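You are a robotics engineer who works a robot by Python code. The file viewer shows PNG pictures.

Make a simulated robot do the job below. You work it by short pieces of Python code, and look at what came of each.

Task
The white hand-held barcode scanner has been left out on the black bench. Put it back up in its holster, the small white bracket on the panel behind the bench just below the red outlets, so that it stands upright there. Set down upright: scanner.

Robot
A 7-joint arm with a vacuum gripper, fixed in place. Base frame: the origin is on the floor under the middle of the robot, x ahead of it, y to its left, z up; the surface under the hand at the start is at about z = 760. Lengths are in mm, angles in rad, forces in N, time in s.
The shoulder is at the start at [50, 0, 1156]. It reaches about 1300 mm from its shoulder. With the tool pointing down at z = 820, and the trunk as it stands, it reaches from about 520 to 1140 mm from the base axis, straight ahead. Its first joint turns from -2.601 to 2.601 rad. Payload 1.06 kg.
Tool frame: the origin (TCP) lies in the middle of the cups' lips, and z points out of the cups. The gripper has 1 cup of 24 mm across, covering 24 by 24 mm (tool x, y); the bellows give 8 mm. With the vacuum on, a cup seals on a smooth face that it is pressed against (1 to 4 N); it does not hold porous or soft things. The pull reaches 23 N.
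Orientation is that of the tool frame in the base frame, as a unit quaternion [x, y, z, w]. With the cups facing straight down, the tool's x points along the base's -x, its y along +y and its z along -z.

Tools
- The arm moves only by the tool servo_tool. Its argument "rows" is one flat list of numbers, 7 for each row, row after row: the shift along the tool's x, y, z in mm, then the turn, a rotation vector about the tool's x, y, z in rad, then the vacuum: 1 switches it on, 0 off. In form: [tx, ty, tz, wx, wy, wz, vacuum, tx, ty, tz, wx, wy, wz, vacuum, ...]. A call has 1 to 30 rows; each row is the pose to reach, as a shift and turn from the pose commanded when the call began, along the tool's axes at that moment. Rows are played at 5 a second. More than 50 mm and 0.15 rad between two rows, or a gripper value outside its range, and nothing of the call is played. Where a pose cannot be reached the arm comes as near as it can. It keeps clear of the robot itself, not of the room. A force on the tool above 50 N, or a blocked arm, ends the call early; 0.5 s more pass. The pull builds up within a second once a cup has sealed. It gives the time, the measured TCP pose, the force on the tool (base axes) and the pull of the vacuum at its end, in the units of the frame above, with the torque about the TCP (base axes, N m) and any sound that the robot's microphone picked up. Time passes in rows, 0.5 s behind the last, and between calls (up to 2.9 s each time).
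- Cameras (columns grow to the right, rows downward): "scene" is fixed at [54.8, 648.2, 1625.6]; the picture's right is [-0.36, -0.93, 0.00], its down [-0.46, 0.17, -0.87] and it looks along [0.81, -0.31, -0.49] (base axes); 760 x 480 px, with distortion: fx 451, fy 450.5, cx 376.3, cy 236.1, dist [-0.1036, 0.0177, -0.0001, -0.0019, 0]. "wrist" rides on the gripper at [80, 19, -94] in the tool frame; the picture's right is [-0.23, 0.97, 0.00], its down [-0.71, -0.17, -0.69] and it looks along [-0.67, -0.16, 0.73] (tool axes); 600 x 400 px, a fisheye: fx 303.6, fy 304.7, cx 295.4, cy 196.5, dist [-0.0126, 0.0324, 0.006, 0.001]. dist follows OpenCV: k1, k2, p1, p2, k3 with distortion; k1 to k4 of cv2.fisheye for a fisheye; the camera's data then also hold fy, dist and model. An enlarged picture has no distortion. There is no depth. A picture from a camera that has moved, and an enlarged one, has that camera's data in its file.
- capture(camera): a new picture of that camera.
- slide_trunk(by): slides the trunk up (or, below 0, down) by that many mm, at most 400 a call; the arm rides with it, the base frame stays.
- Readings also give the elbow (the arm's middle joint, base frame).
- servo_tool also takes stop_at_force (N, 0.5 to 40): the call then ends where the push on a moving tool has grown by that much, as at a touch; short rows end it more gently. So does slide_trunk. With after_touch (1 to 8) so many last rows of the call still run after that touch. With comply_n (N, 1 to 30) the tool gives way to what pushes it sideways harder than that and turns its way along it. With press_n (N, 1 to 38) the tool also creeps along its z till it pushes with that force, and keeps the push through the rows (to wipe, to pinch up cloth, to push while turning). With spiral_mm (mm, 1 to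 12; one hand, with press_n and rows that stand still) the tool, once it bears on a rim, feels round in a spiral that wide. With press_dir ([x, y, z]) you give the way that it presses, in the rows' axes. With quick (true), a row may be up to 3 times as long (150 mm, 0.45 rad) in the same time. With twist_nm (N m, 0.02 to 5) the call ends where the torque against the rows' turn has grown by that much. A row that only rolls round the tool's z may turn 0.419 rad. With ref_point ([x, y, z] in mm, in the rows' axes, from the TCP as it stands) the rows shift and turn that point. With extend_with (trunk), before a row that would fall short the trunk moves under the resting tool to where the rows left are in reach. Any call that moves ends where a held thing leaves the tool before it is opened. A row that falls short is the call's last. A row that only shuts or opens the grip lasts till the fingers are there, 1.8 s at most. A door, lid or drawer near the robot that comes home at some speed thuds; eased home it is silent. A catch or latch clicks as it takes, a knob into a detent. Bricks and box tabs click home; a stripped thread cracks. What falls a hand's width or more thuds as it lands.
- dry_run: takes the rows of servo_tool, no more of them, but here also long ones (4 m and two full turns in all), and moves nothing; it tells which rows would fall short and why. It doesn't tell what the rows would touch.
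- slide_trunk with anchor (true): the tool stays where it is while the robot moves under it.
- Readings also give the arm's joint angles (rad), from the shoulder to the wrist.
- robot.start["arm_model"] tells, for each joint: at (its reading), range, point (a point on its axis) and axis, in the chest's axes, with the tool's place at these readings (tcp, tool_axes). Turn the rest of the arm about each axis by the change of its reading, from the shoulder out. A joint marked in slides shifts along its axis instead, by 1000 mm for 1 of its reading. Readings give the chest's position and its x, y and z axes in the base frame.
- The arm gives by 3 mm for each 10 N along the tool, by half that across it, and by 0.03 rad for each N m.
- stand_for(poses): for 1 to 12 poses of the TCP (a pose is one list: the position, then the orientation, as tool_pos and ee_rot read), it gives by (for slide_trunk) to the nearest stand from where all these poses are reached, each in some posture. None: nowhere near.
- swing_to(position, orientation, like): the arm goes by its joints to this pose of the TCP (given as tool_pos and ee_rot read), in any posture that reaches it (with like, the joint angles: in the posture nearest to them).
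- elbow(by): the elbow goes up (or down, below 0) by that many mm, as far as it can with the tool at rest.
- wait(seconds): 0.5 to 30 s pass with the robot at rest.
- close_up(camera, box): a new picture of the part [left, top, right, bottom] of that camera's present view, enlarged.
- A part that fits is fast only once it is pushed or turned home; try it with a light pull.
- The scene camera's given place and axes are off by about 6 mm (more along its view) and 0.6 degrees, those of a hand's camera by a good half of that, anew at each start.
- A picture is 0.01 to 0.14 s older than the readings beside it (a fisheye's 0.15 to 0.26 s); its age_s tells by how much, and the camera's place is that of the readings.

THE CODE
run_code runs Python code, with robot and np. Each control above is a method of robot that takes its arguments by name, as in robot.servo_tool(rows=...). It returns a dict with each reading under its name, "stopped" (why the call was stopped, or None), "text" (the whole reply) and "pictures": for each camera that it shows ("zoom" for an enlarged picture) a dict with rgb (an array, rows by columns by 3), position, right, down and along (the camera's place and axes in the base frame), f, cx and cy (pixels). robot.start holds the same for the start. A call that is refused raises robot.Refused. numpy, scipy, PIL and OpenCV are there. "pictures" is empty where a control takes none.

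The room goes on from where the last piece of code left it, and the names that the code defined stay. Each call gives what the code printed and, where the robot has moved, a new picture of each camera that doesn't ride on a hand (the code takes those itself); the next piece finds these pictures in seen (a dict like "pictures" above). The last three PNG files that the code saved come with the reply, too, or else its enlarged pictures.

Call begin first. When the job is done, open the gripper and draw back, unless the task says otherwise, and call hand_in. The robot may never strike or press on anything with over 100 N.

Request:
begin()

```text
The code runs in /workdir/runs/start0.
clock: 0.0
tool_pos: [884.8, -315.7, 1297.7]
ee_rot: [0.001, 1.0, 0.0, 0.0]
contact_force: [0.1, 0.8, -0.7]
moment: [0.01, 0.02, 0.05]
pull: 0.1
joint angles: [0.361, 1.929, 0.22, 0.251, 0.0, -1.929, -0.361]
elbow: [797.8, -283.5, 1457.2]
trunk travel left (down, up): [-651.0, 59.0]
chest position: [0.5, 0.0, 1155.6]
chest axes: [[1.0, 0.0004, 0.0], [-0.0004, 1.0, 0.0], [0.0, 0.0, 1.0]]
at 0 s; pictures: scene
```

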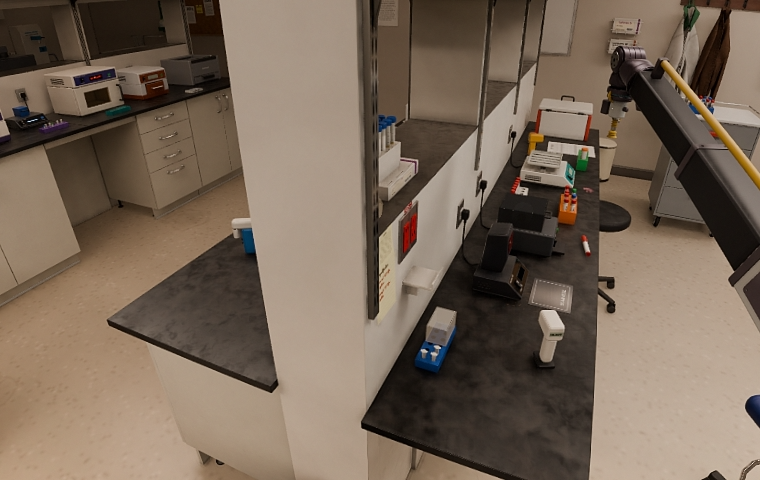

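```python
print({k:(v if k!='pictures' else None) for k,v in robot.start.items()})
from PIL import Image
r=robot.close_up(camera='scene',box=[490,290,610,390]); Image.fromarray(r['pictures']['zoom']['rgb']).save('a.png'); z1=r['pictures']['zoom']
r=robot.close_up(camera='scene',box=[370,220,490,330]); Image.fromarray(r['pictures']['zoom']['rgb']).save('b.png'); z2=r['pictures']['zoom']
print({k:v for k,v in z2.items() if k!='rgb'})
r=robot.capture(camera='wrist'); Image.fromarray(r['pictures']['wrist']['rgb']).save('c.png')
print({k:v for k,v in r['pictures']['wrist'].items() if k!='rgb'})
```

```text
{'stopped': None, 'text': 'clock: 0.0\ntool_pos: [884.8, -315.7, 1297.7]\nee_rot: [0.001, 1.0, 0.0, 0.0]\ncontact_force: [0.1, 0.8, -0.7]\nmoment: [0.01, 0.02, 0.05]\npull: 0.1\njoint angles: [0.361, 1.929, 0.22, 0.251, 0.0, -1.929, -0.361]\nelbow: [797.8, -283.5, 1457.2]\ntrunk travel left (down, up): [-651.0, 59.0]\nchest position: [0.5, 0.0, 1155.6]\nchest axes: [[1.0, 0.0004, 0.0], [-0.0004, 1.0, 0.0], [0.0, 0.0, 1.0]]', 'clock': 0.0, 'tool_pos': [884.8, -315.7, 1297.7], 'ee_rot': [0.001, 1.0, 0.0, 0.0], 'contact_force': [0.1, 0.8, -0.7], 'moment': [0.01, 0.02, 0.05], 'pull': 0.1, 'joint angles': [0.361, 1.929, 0.22, 0.251, 0.0, -1.929, -0.361], 'elbow': [797.8, -283.5, 1457.2], 'trunk travel left (down, up)': [-651.0, 59.0], 'chest position': [0.5, 0.0, 1155.6], 'chest axes': [[1.0, 0.0004, 0.0], [-0.0004, 1.0, 0.0], [0.0, 0.0, 1.0]], 'pictures': None, 'arm_model': {'at': [0.36163, 1.92807, 0.22061, 0.25185, 0.0, -1.92824, -0.36198], 'range': [[-2.56563, 2.56563], [0.66323, 2.40855], [0.0, 0.31416], [0.0, 0.31416], [-2.86234, 2.86234], [-2.00713, 2.00713], [-3.00197, 3.00197]], 'point': [[50.0, 0.0, -129.9], [50.0, 0.0, 0.1], [558.7, -192.4, 203.2], [796.9, -282.5, 298.3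], [796.9, -282.5, 298.3], [884.5, -315.7, 333.3], [884.5, -315.7, 268.3]], 'axis': [[0.0, 0.0, -1.0], [-0.3538, -0.9353, 0.0], [0.8762, -0.3314, 0.3498], [0.8762, -0.3314, 0.3498], [0.8762, -0.3314, 0.3498], [-0.3538, -0.9353, 0.0], [0.0, 0.0, -1.0]], 'slides': [False, False, True, True, False, False, False], 'tcp': [884.5, -315.7, 140.3], 'tool_axes': [[-1.0, -0.0004, 0.0], [-0.0004, 1.0, 0.0], [0.0, 0.0, -1.0]]}}
{'position': array([  54.8,  648.2, 1625.6]), 'right': array([-0.358 , -0.9337,  0.    ]), 'down': array([-0.4563,  0.1749, -0.8725]), 'along': array([ 0.8147, -0.3123, -0.4887]), 'f': 1939.2, 'cx': 145.9, 'cy': 69.8, 'age_s': 0.097}
{'position': array([ 804. , -296.4, 1391. ]), 'right': array([2.342e-01, 9.721e-01, 3.000e-04]), 'down': array([ 0.7088, -0.171 ,  0.6844]), 'along': array([ 0.6654, -0.1601, -0.7291]), 'f': 303.6, 'cx': 295.4, 'cy': 196.5, 'fy': 304.7, 'dist': array([-0.0126,  0.0324,  0.006 ,  0.001 ]), 'model': 'fisheye', 'age_s': 0.215}
at 0 s; pictures: a.png, b.png, c.png
```

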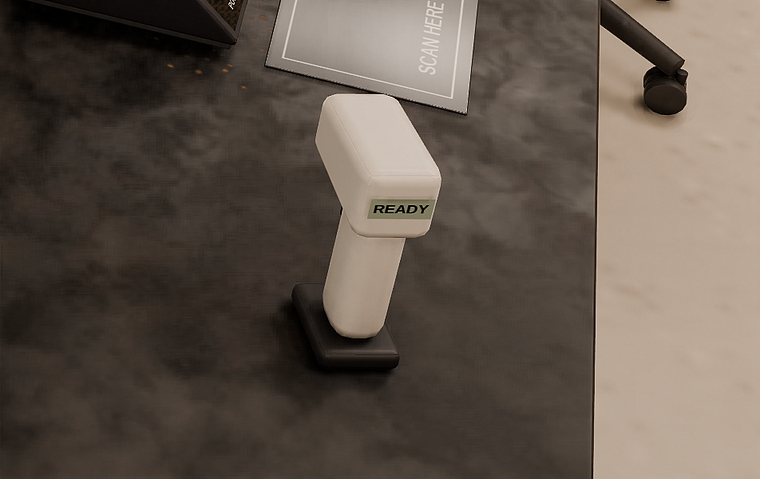

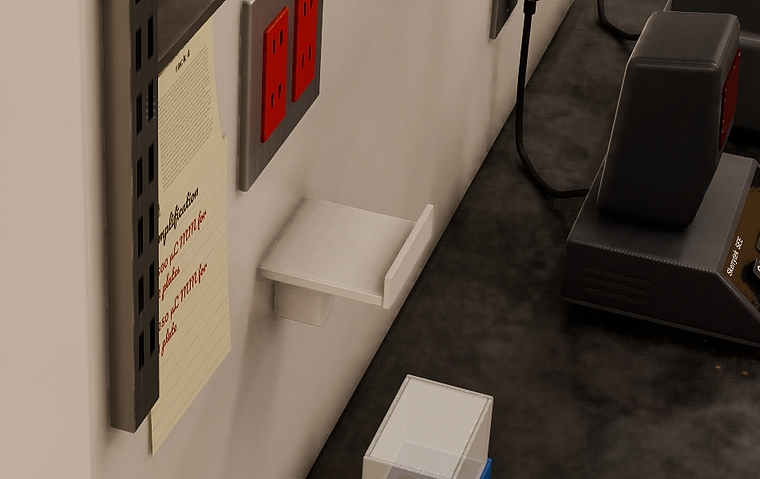

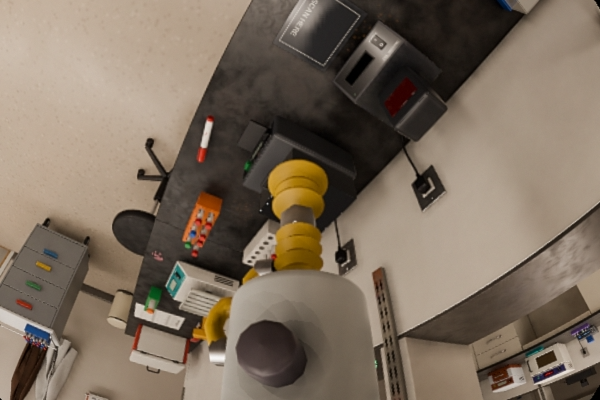

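```python
import cv2
from scipy.spatial.transform import Rotation as Rot
sc=robot.start['pictures']['scene']
print({k:v for k,v in sc.items() if k!='rgb'})
def ray(p,u,v):
    K=np.array([[p['f'],0,p['cx']],[0,p.get('fy',p['f']),p['cy']],[0,0,1.]])
    pt=np.array([[[u,v]]],float)
    if p.get('model')=='fisheye':
        n=cv2.fisheye.undistortPoints(pt,K,np.array(p['dist'],float))[0,0]
    elif 'dist' in p:
        n=cv2.undistortPoints(pt,K,np.array(p['dist'],float))[0,0]
    else:
        n=[(u-p['cx'])/p['f'],(v-p['cy'])/p.get('fy',p['f'])]
    d=n[0]*np.array(p['right'])+n[1]*np.array(p['down'])+np.array(p['along'])
    return np.array(p['position'],float),d/np.linalg.norm(d)
def onz(p,u,v,z):
    o,d=ray(p,u,v); return o+d*(z-o[2])/d[2]
def proj(p,X):
    X=np.atleast_2d(np.array(X,float))-np.array(p['position'])
    c=np.stack([X@np.array(p['right']),X@np.array(p['down']),X@np.array(p['along'])],1)
    K=np.array([[p['f'],0,p['cx']],[0,p.get('fy',p['f']),p['cy']],[0,0,1.]])
    if p.get('model')=='fisheye':
        return cv2.fisheye.projectPoints(c[None],np.zeros(3),np.zeros(3),K,np.array(p['dist'],float))[0][0]
    return cv2.projectPoints(c,np.zeros(3),np.zeros(3),K,np.array(p.get('dist',np.zeros(5)),float))[0][:,0]
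def tri(obs):
    A=np.zeros((3,3));b=np.zeros(3);rs=[]
    for p,u,v in obs:
        o,d=ray(p,u,v);M=np.eye(3)-np.outer(d,d);A+=M;b+=M@o;rs.append((o,M))
    X=np.linalg.solve(A,b)
    return X,[round(float(np.linalg.norm(M@(X-o))),1) for o,M in rs]
np.set_printoptions(precision=3,suppress=True)
for n,(u,v) in dict(sb=(544,360),c1=(362,424),c2=(590,478),c3=(598,130),wall=(440,290),wall2=(400,358),wall3=(500,175),blue=(430,368)).items():
    print(n,onz(sc,u,v,760))
for u,v in [(292,296),(320,370),(398,368)]: print(onz(z1,u,v,762))
print(onz(z2,310,475,760),onz(z2,560,25,760))
Image.fromarray(sc['rgb']).resize((1520,960),Image.LANCZOS).save('a.png')
```

```text
{'position': array([  54.8,  648.2, 1625.6]), 'right': array([-0.358 , -0.9337,  0.    ]), 'down': array([-0.4563,  0.1749, -0.8725]), 'along': array([ 0.8147, -0.3123, -0.4887]), 'f': 451.0, 'cx': 376.3, 'cy': 236.1, 'fy': 450.5, 'dist': array([-1.036e-01,  1.770e-02, -1.000e-04, -1.900e-03,  0.000e+00]), 'model': 'radial', 'age_s': 0.097}
sb [702.428 -81.361 760.   ]
c1 [691.668 438.52  760.   ]
c2 [384.413  48.413 760.   ]
c3 [ 2385.117 -1953.396   760.   ]
wall [1088.927   30.169  760.   ]
wall2 [854.242 273.974 760.   ]
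wall3 [1879.252 -748.026  760.   ]
blue [792.319 215.843 760.   ]
[732.18  -66.619 762.   ]
[678.836 -43.887 762.   ]
[664.273 -86.063 762.   ]
[943.684 190.553 760.   ] [1438.143 -304.564  760.   ]
at 0 s; pictures: a.png
```

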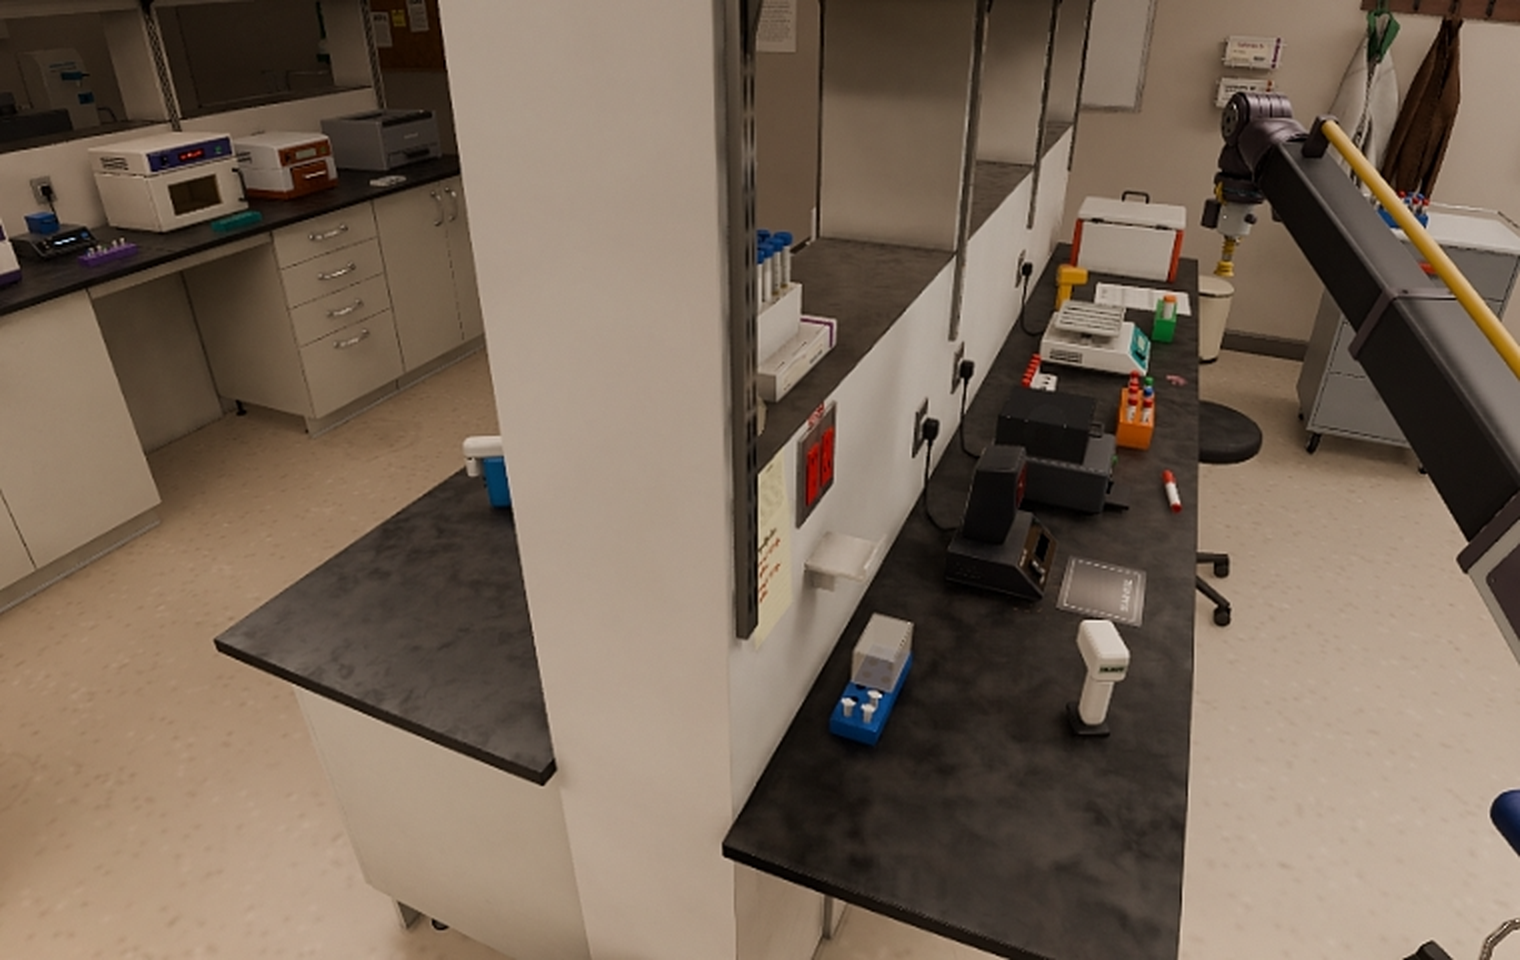

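```python
def onplane(p,u,v,n,c):
    o,d=ray(p,u,v); n=np.array(n,float); return o+d*(c-n@o)/(n@d)
for u,v in [(260,268),(305,198),(245,190),(320,95),(135,430)]: print(onplane(z2,u,v,[1,1,0],1134))
S={'pos':np.array(robot.start['tool_pos']),'R':Rot.from_quat(robot.start['ee_rot']),'vac':0}
def upd(r):
    S['pos']=np.array(r['tool_pos']);S['R']=Rot.from_quat(r['ee_rot']);S['last']=r
def brief(r):
    print({k:r.get(k) for k in ['stopped','clock','tool_pos','ee_rot','contact_force','moment','pull','joint angles']})
    extra=[l for l in r['text'].split('\n') if not any(l.startswith(k) for k in ['clock','tool_pos','ee_rot','contact_force','moment','pull','joint angles','elbow','trunk travel','chest'])]
    if extra: print(extra)
def mkrows(pos,R=None,step=30,astep=0.1,vac=None):
    if R is None: R=S['R']
    if vac is None: vac=S['vac']
    d=S['R'].inv().apply(np.array(pos,float)-S['pos']); w=(S['R'].inv()*R).as_rotvec()
    n=int(max(1,np.ceil(np.linalg.norm(d)/step),np.ceil(np.linalg.norm(w)/astep)))
    rows=[]
    for i in range(1,n+1): rows+=list(d*i/n)+list(w*i/n)+[vac]
    return [float(x) for x in rows],n
def move(pos,R=None,step=30,astep=0.1,quiet=False,**kw):
    if R is None: R=S['R']
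    while True:
        rows,n=mkrows(pos,R,step,astep)
        r=robot.servo_tool(rows=rows[:7*30],**kw); upd(r)
        if n<=30 or r['stopped']: break
    if not quiet or r['stopped']: brief(r)
    return r
def dry(pos,R=None):
    rows,n=mkrows(pos,R,60,0.2); print(robot.dry_run(rows=rows)['text'])
def down(yaw):  # tool down, camera looks along heading yaw
    return Rot.from_euler('z',yaw)*Rot.from_quat([0,1,0,0])
def cap(name=None,cam='wrist',scale=2):
    p=robot.capture(camera=cam)['pictures'][cam]
    if name:
        im=Image.fromarray(p['rgb']); im.resize((im.width*scale,im.height*scale),Image.LANCZOS).save(name)
    return p
def zoom(cam,box,name=None):
    p=robot.close_up(camera=cam,box=[int(b) for b in box])['pictures']['zoom']
    if name: Image.fromarray(p['rgb']).save(name)
    return p
dry([680,-60,1100],down(0))
move([680,-60,1100],down(0))
w1=cap('a.png')
```

```text
[864.474 269.526 999.239]
[ 916.254  217.746 1002.314]
[ 845.02   288.98  1067.203]
[ 929.275  204.725 1062.564]
[ 744.522  389.478 1012.385]
every row is in reach
{'stopped': None, 'clock': 3.0, 'tool_pos': [678.5, -59.6, 1098.5], 'ee_rot': [0.001, 1.0, -0.001, 0.001], 'contact_force': [0.3, 0.7, 0.2], 'moment': [0.0, 0.02, -0.01], 'pull': 0.1, 'joint angles': [0.096, 1.782, 0.068, 0.098, -0.002, -1.78, -0.096]}
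["joints allow a turn about the tool's z of: [2.967, -2.793]"]
at 3 s; pictures: scene, a.png
```

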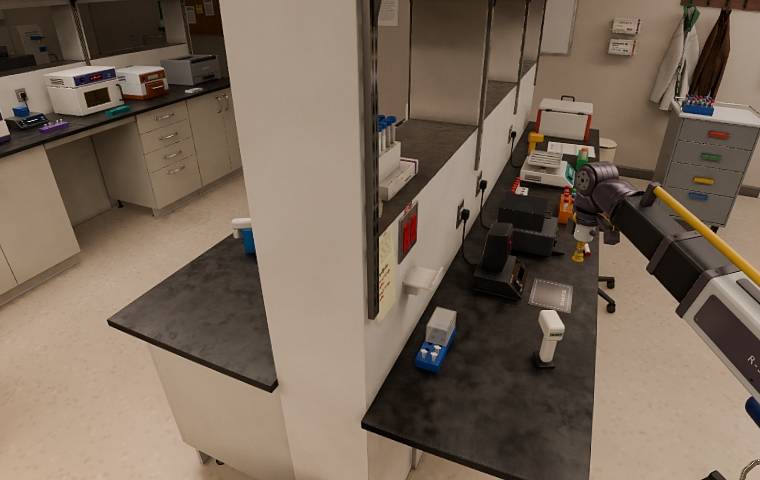

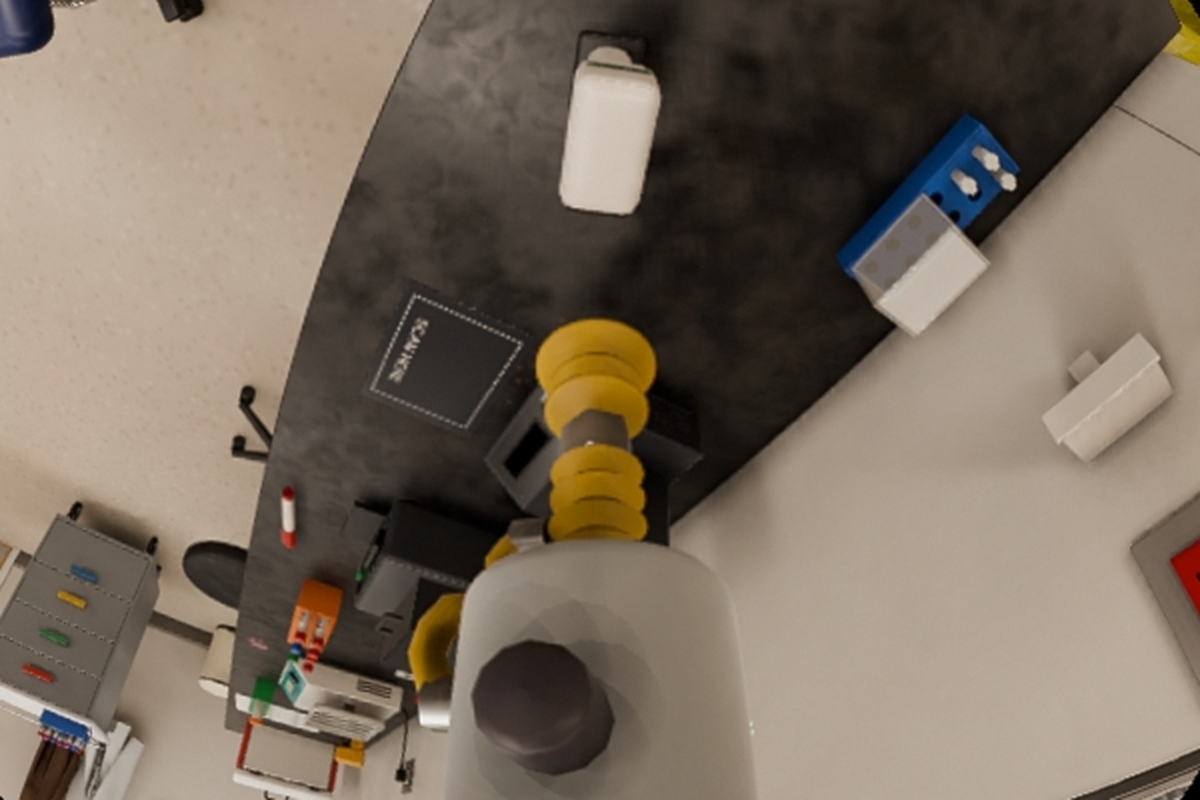

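```python
wz1=zoom('wrist',[230,5,380,115],'a.png')
wz1h=zoom('wrist',[490,150,600,240],'b.png')
g=zoom('scene',[540,150,660,280],'c.png')
print({k:v for k,v in wz1.items() if k!='rgb'})
print({k:v for k,v in wz1h.items() if k!='rgb'})
```

```text
{'position': array([ 598.7,  -40.7, 1191.8]), 'right': array([ 0.234,  0.972, -0.   ]), 'down': array([ 0.708, -0.17 ,  0.686]), 'along': array([ 0.666, -0.16 , -0.728]), 'f': 1025.2, 'cx': 259.5, 'cy': 824.0, 'age_s': 0.235}
{'position': array([ 598.7,  -40.7, 1191.8]), 'right': array([ 0.234,  0.972, -0.   ]), 'down': array([ 0.708, -0.17 ,  0.686]), 'along': array([ 0.666, -0.16 , -0.728]), 'f': 789.1, 'cx': -588.2, 'cy': 305.8, 'age_s': 0.235}
at 3 s; pictures: a.png, b.png, c.png
```

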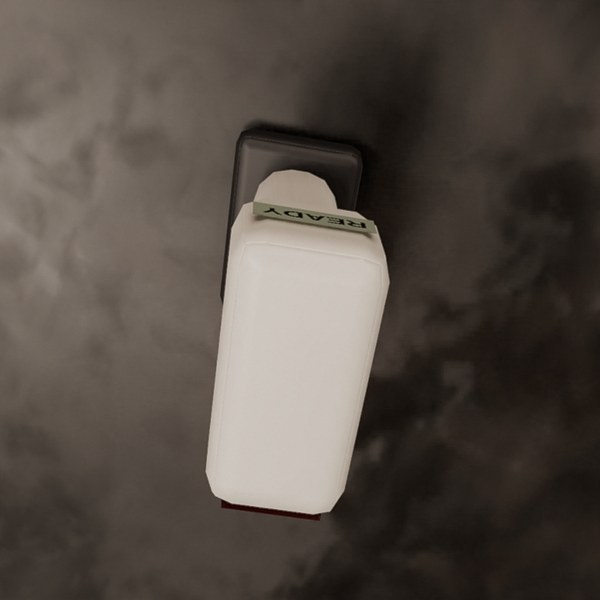

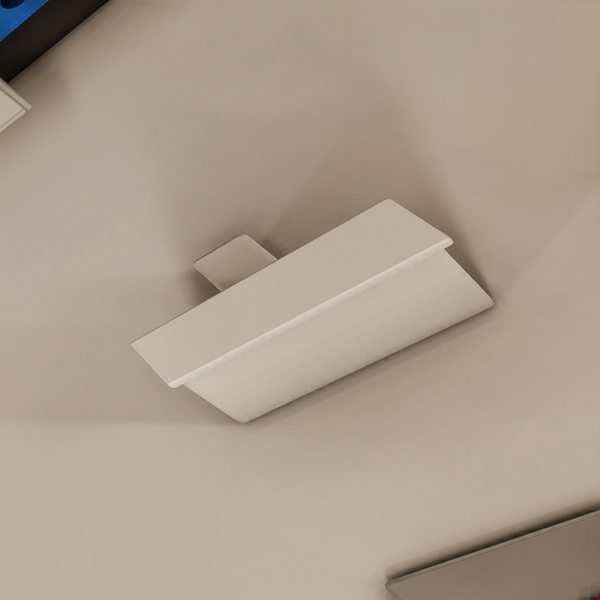

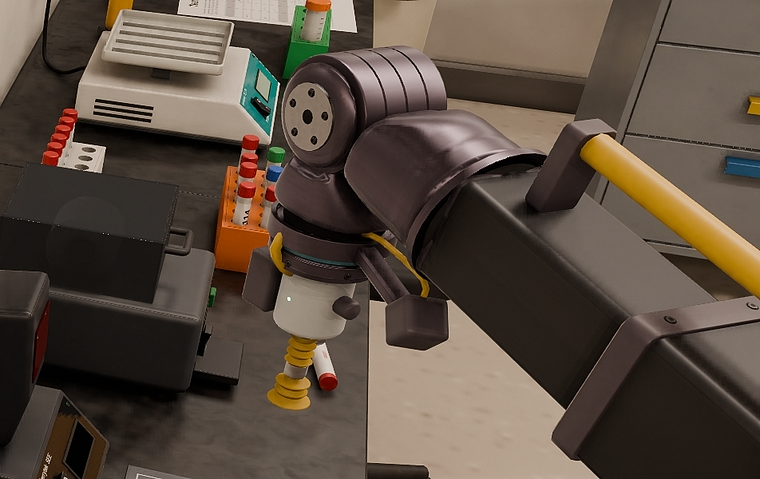

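```python
zh=zoom('scene',[395,255,455,305],'a.png')
zs=zoom('scene',[510,300,590,375],'b.png')
for n,a,b in [('wall near',(259,267),(494,303)),('wall far',(305,198),(245,422)),('lip near',(388,277),(452,241)),('lip far',(431,205),(172,386)),('lipbot near',(388,308),(390,199))]:
    print(n,tri([(z2,*a),(wz1h,*b)]))
print('READY', tri([(z1,368,199),(wz1,376,232)]),tri([(z1,435,199),(wz1,253,213)]))
print({k:v for k,v in zh.items() if k!='rgb'})
print({k:v for k,v in zs.items() if k!='rgb'})
```

```text
wall near (array([861.51 , 270.939, 999.514]), [2.3, 2.3])
wall far (array([ 913.823,  218.373, 1000.707]), [2.7, 2.7])
lip near (array([ 809.144,  218.411, 1014.324]), [2.1, 2.1])
lip far (array([ 860.94 ,  164.563, 1015.709]), [2.6, 2.6])
lipbot near (array([807.985, 217.651, 994.595]), [1.8, 1.8])
READY (array([668.029, -30.305, 904.362]), [3.8, 3.8]) (array([655.133, -60.011, 906.278]), [5.4, 5.4])
{'position': array([  54.8,  648.2, 1625.6]), 'right': array([-0.358, -0.934,  0.   ]), 'down': array([-0.456,  0.175, -0.873]), 'along': array([ 0.815, -0.312, -0.489]), 'f': 4281.1, 'cx': -85.1, 'cy': -179.8, 'age_s': 0.117}
{'position': array([  54.8,  648.2, 1625.6]), 'right': array([-0.358, -0.934,  0.   ]), 'down': array([-0.456,  0.175, -0.873]), 'along': array([ 0.815, -0.312, -0.489]), 'f': 2720.3, 'cx': -697.8, 'cy': -391.0, 'age_s': 0.117}
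at 3 s; pictures: a.png, b.png
```

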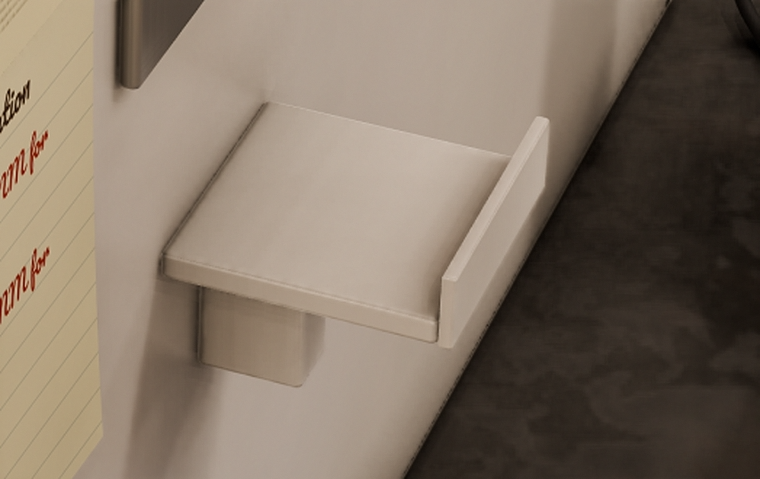

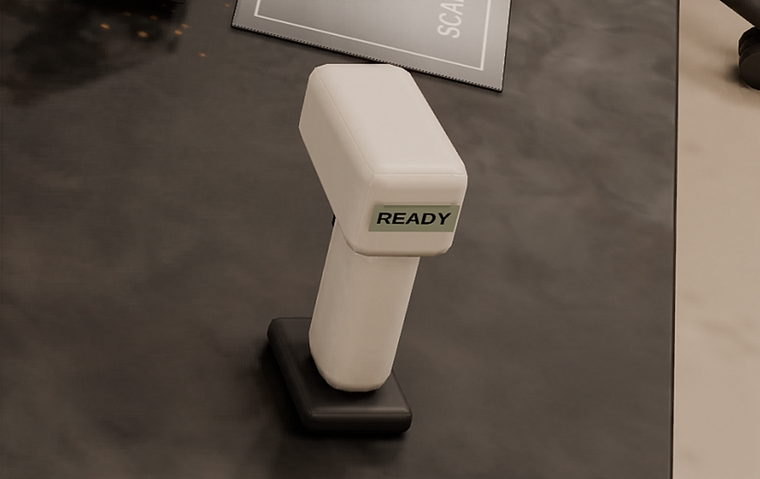

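```python
move([680,-240,1100],down(np.radians(45)),quiet=True)
dry([680,-240,890])
move([680,-240,890],stop_at_force=15)
w2=cap('a.png')
print(proj(w2,[[700,-60,925],[700,-60,760]]))
```

```text
every row is in reach
{'stopped': None, 'clock': 14.0, 'tool_pos': [679.5, -240.8, 889.5], 'ee_rot': [-0.383, 0.924, 0.003, 0.0], 'contact_force': [0.7, 1.0, -0.1], 'moment': [0.02, 0.02, -0.02], 'pull': 0.3, 'joint angles': [0.367, 1.463, 0.087, 0.113, 0.005, -1.468, -1.154]}
["joints allow a turn about the tool's z of: [4.014, -1.745]"]
[[491.399 335.507]
 [431.368 185.102]]
at 14 s; pictures: scene, a.png
```

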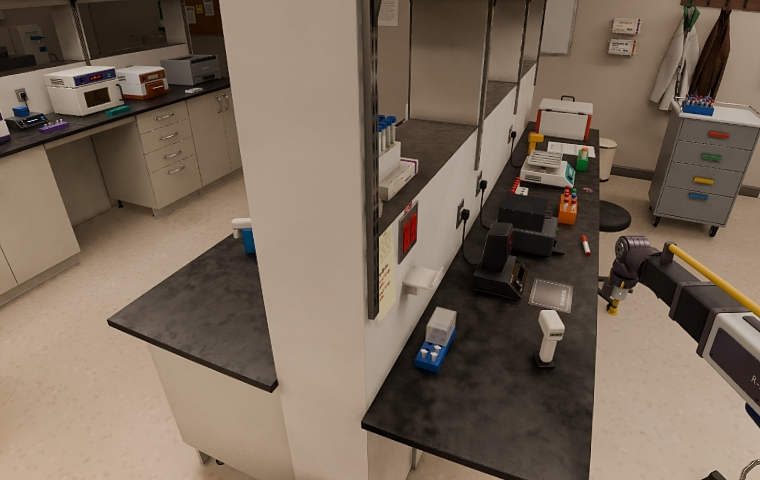

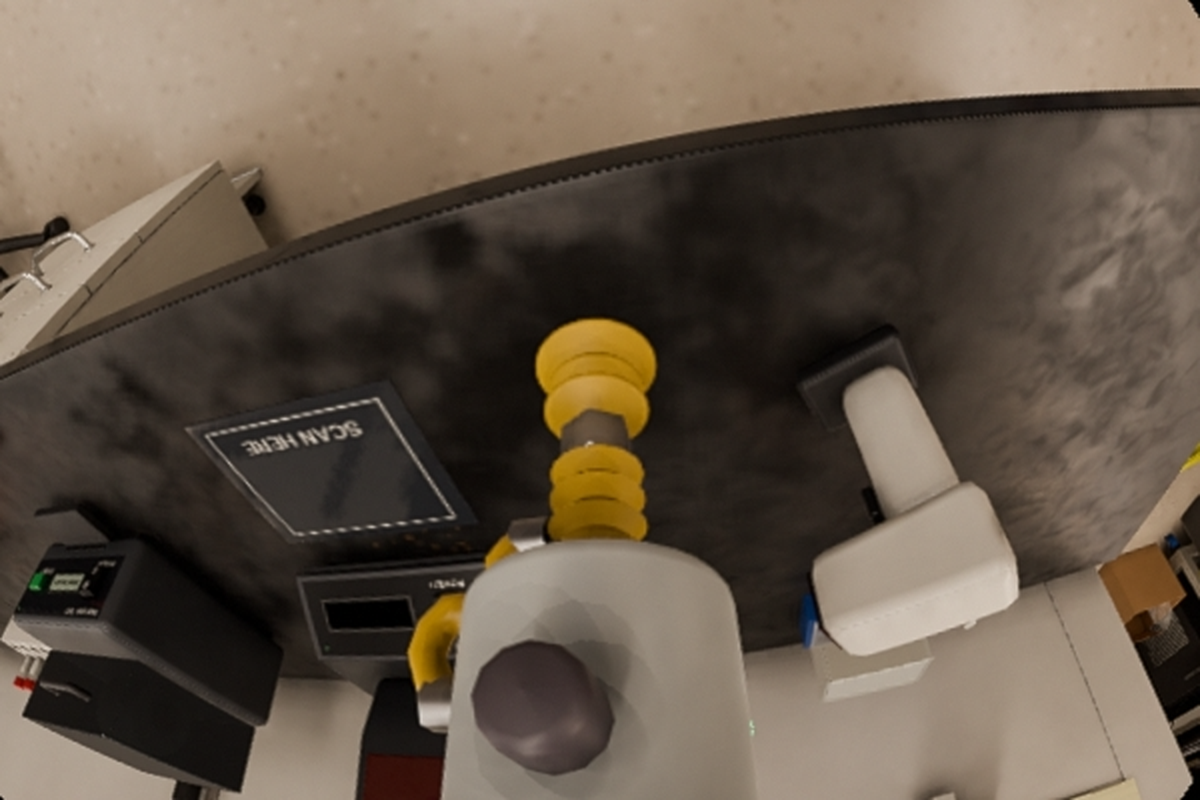

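```python
wz2=zoom('wrist',[370,150,540,340],'a.png')
def virt(p,along,downv,f,center,size=(900,900),name=None):
    along=np.array(along,float);along/=np.linalg.norm(along);downv=np.array(downv,float);downv-=along*(along@downv);downv/=np.linalg.norm(downv);right=np.cross(downv,along)
    c=np.array(center,float)-p['position'];cx=size[0]/2-f*(c@right)/(c@along);cy=size[1]/2-f*(c@downv)/(c@along)
    q=dict(position=np.array(p['position']),right=right,down=downv,along=along,f=f,cx=cx,cy=cy)
    u,v=np.meshgrid(np.arange(size[0]),np.arange(size[1]))
    D=((u-cx)/f)[...,None]*right+((v-cy)/f)[...,None]*downv+along
    m=proj(p,D.reshape(-1,3)*100+p['position']).reshape(size[1],size[0],2).astype(np.float32)
    q['rgb']=cv2.remap(p['rgb'],m[...,0],m[...,1],cv2.INTER_CUBIC)
    if name: Image.fromarray(q['rgb']).save(name)
    return q
h=np.radians(69)
v2=virt(wz2,[np.cos(h),np.sin(h),0],[0,0,-1],900,[700,-60,850],name='b.png')
v1=virt(wz1,[0,0,-1],[-np.cos(h-np.pi/2),-np.sin(h-np.pi/2),0],1800,[695,-60,900],name='c.png')
print({k:v for k,v in v2.items() if k!='rgb'});print({k:v for k,v in v1.items() if k!='rgb'})
```

```text
{'position': array([ 610. , -283.4,  982.6]), 'right': array([ 0.934, -0.358,  0.   ]), 'down': array([ 0.,  0., -1.]), 'along': array([0.358, 0.934, 0.   ]), 'f': 900, 'cx': np.float64(435.1896482098566), 'cy': np.float64(-45.56717212053667)}
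{'position': array([ 598.7,  -40.7, 1191.8]), 'right': array([-0.358, -0.934, -0.   ]), 'down': array([-0.934,  0.358,  0.   ]), 'along': array([ 0.,  0., -1.]), 'f': 1800, 'cx': np.float64(551.7372047898202), 'cy': np.float64(1047.2465171220997)}
at 14 s; pictures: a.png, b.png, c.png
```

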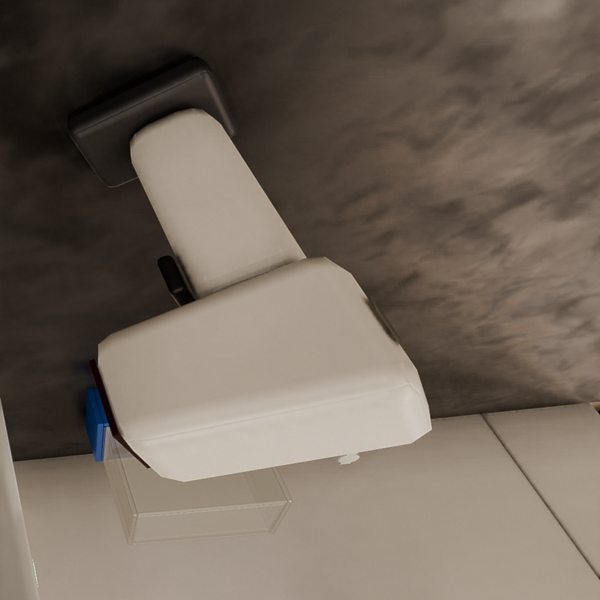

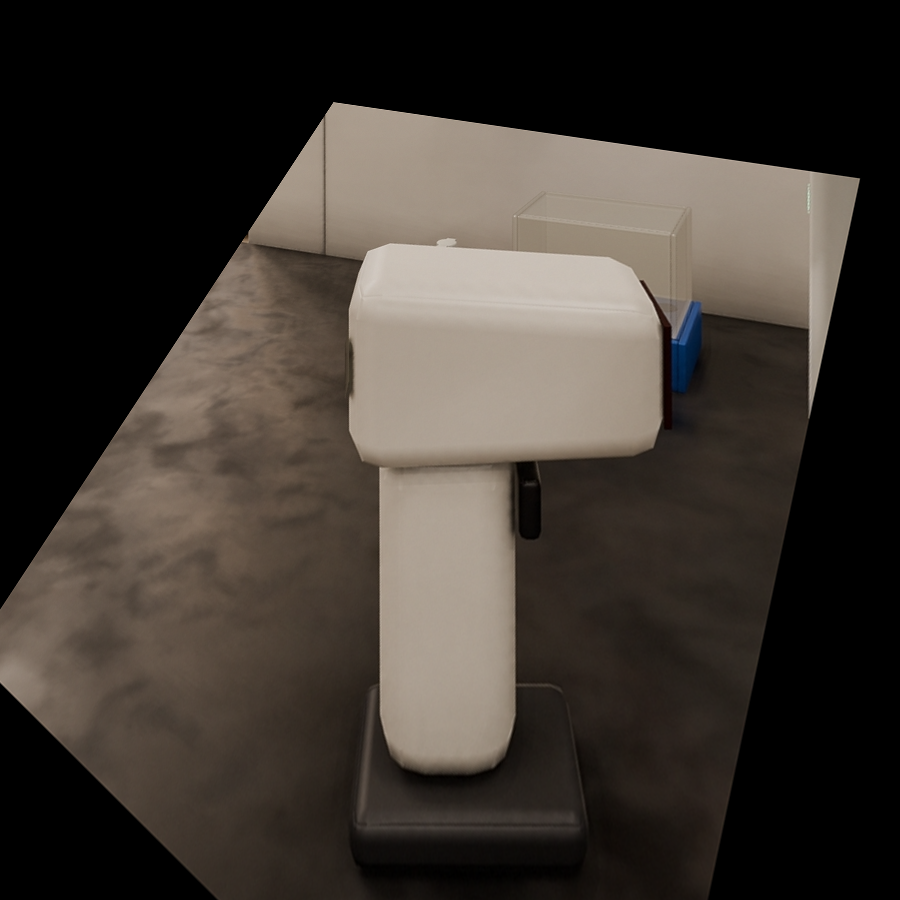

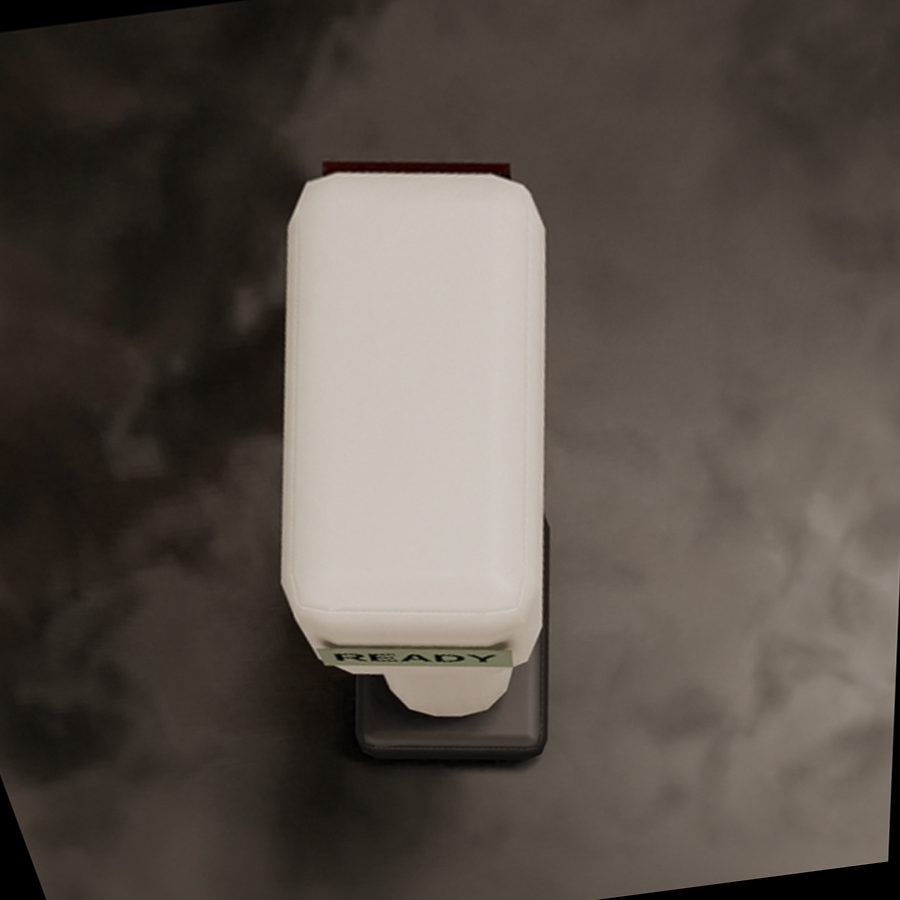

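```python
zg2=zoom('scene',[585,230,675,320],'c.png')
move([680,-240,1150],quiet=True)
move([720,90,1200],down(np.radians(15)))
w3=cap('a.png')
zl=zoom('scene',[360,100,500,300],'b.png')
```

```text
{'stopped': None, 'clock': 19.3, 'tool_pos': [718.6, 89.1, 1198.9], 'ee_rot': [-0.131, 0.991, -0.002, 0.0], 'contact_force': [0.6, -0.6, 0.2], 'moment': [0.0, -0.02, -0.01], 'pull': 0.0, 'joint angles': [-0.134, 1.908, 0.106, 0.127, -0.005, -1.908, -0.131]}
["joints allow a turn about the tool's z of: [3.142, -2.793]"]
at 19 s; pictures: scene, c.png, a.png, b.png
```

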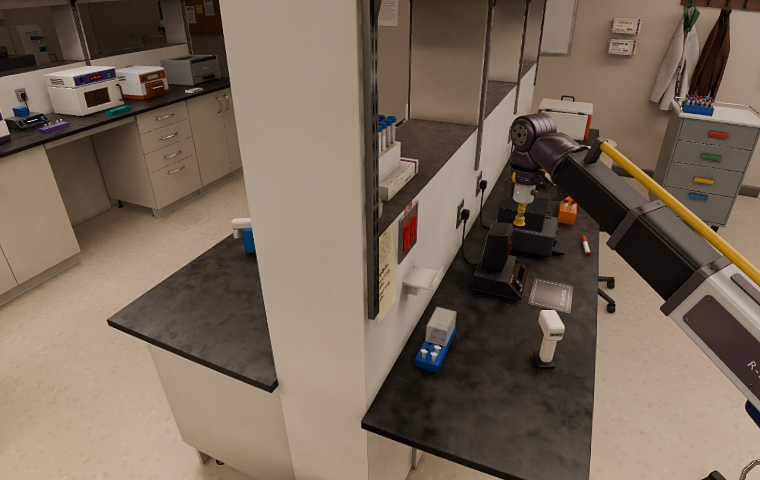

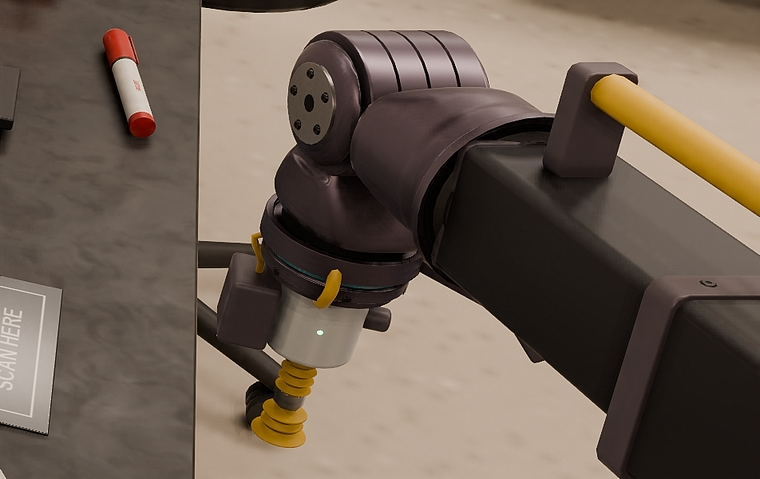

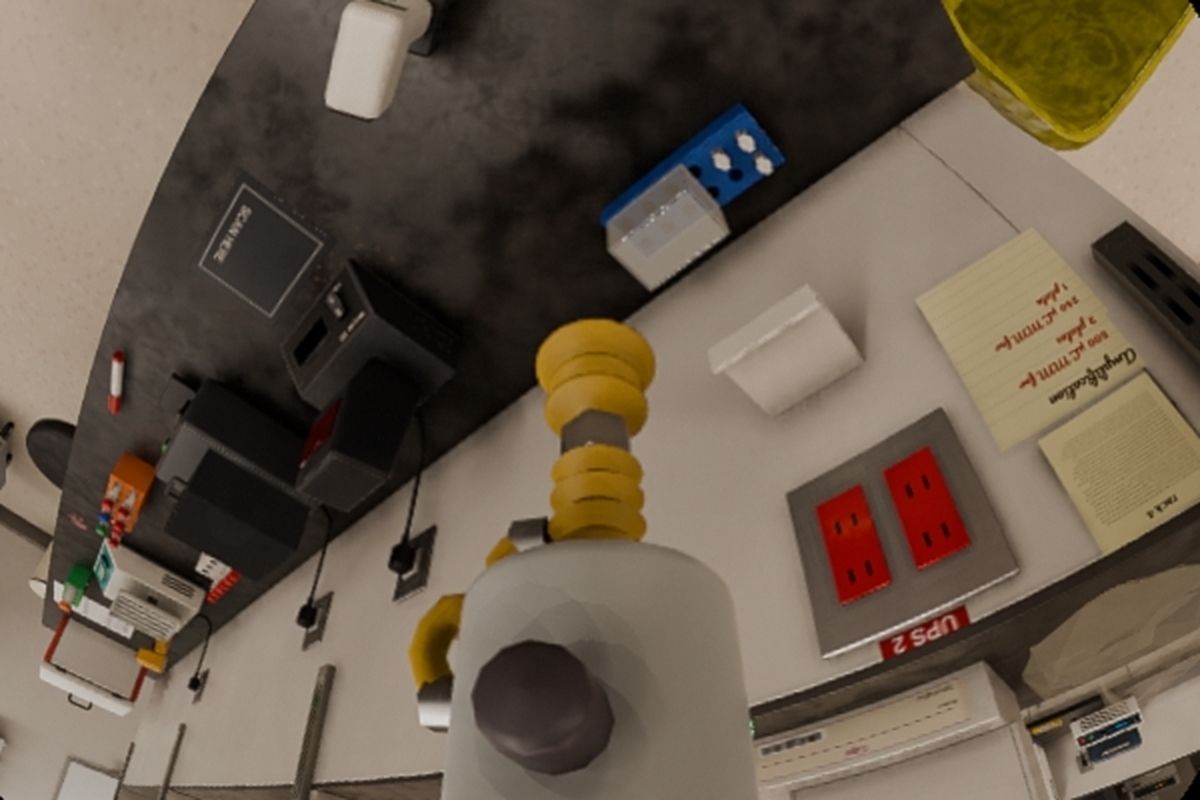

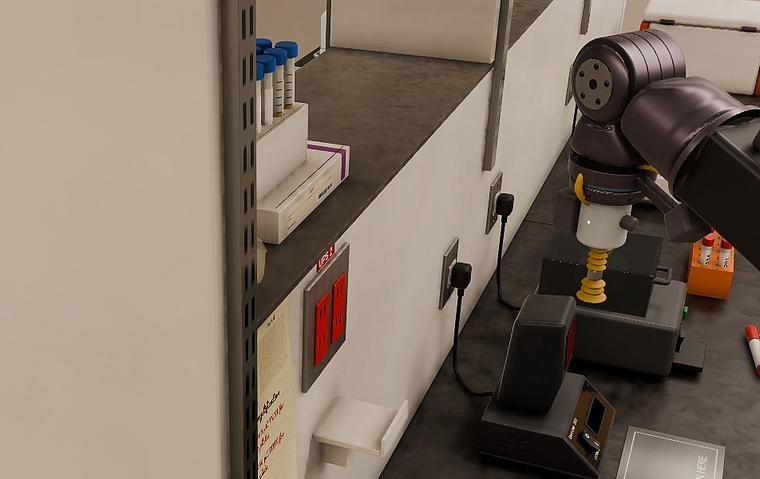

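```python
wz3=zoom('wrist',[340,125,450,225],'a.png')
wz3o=zoom('wrist',[380,190,540,390],'b.png')
zo=zoom('scene',[375,150,445,270],'c.png')
T=np.array([1,-1,0])/np.sqrt(2); N=np.array([-1,-1,0])/np.sqrt(2); O=np.array([888,245,0.])
def W(X): X=np.array(X)-O; return np.array([X@T,X@N,X[2]])
def B(t,n,z): return O+t*T+n*N+np.array([0,0,z])
for u,v in [(260,325),(380,195),(490,72)]: print('ledge',W(onplane(zl,u,v,[1,1,0],1133)))
print(proj(zl,[[718.6,89.1,1198.9],[718.6,89.1,1198.9+50],[718.6,89.1,1198.9+100],[718.6,89.1,1198.9+193]]), zl['f'], (np.array([718.6,89.1,1300])-zl['position'])@zl['along'])
```

```text
ledge [-173.374    0.    1199.207]
ledge [ 146.368   -0.    1194.938]
ledge [ 662.034    0.    1194.469]
[[577.435 293.991]
 [586.311 241.623]
 [595.682 186.331]
 [614.582  74.824]] 1061.5 874.52551
at 19 s; pictures: a.png, b.png, c.png
```

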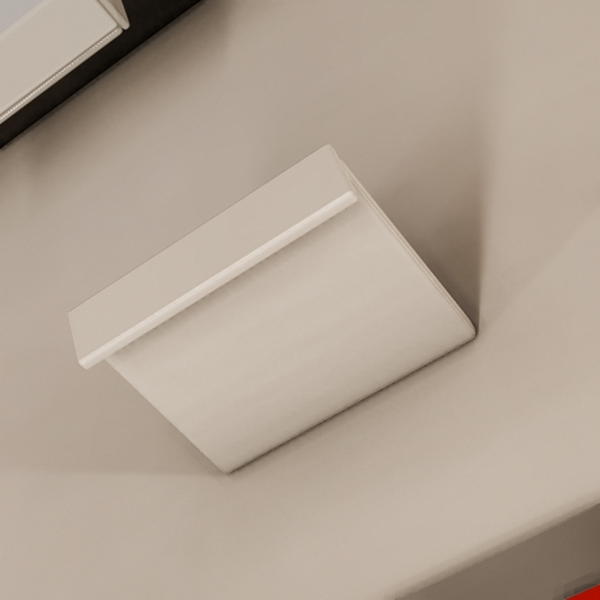

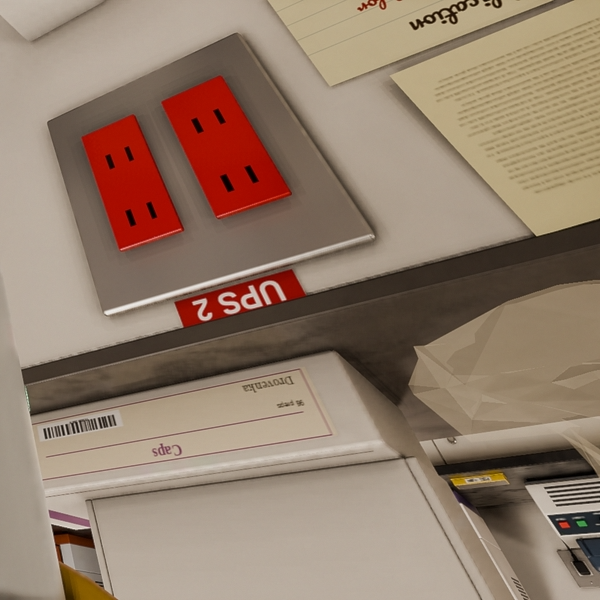

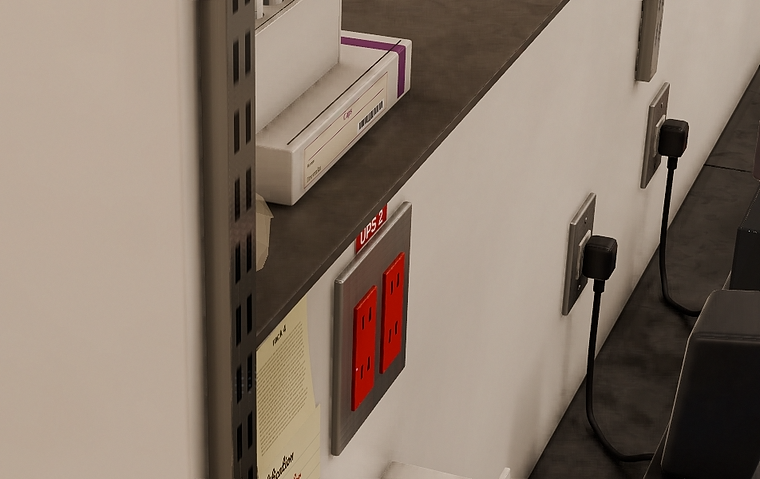

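```python
move(B(0,150,1150),down(np.radians(55)))
P4=S['pos'].copy()
w4=cap('a.png')
c=proj(sc,P4+[0,0,80])[0]
zg4=zoom('scene',[c[0]-60,c[1]-60,c[0]+60,c[1]+60])
vd=P4-sc['position'];vd[2]=0
vg=virt(zg4,vd,[0,0,-1],np.linalg.norm(vd)*3,P4+[0,0,100],name='b.png')
print(proj(vg,[P4,P4+[0,0,100]]))
c=proj(w4,B(0,35,1005))[0];print(c)
wz4=zoom('wrist',[c[0]-60,c[1]-60,c[0]+60,c[1]+60],'c.png')
```

```text
{'stopped': None, 'clock': 21.1, 'tool_pos': [782.2, 139.3, 1149.5], 'ee_rot': [-0.465, 0.885, 0.0, 0.002], 'contact_force': [-0.5, -0.3, 0.1], 'moment': [0.01, -0.03, -0.02], 'pull': 0.0, 'joint angles': [-0.188, 1.817, 0.134, 0.155, 0.002, -1.815, -0.777]}
["joints allow a turn about the tool's z of: [3.665, -2.094]"]
[[450. 750.]
 [450. 450.]]
[299.708 176.498]
at 21 s; pictures: scene, a.png, b.png, c.png
```

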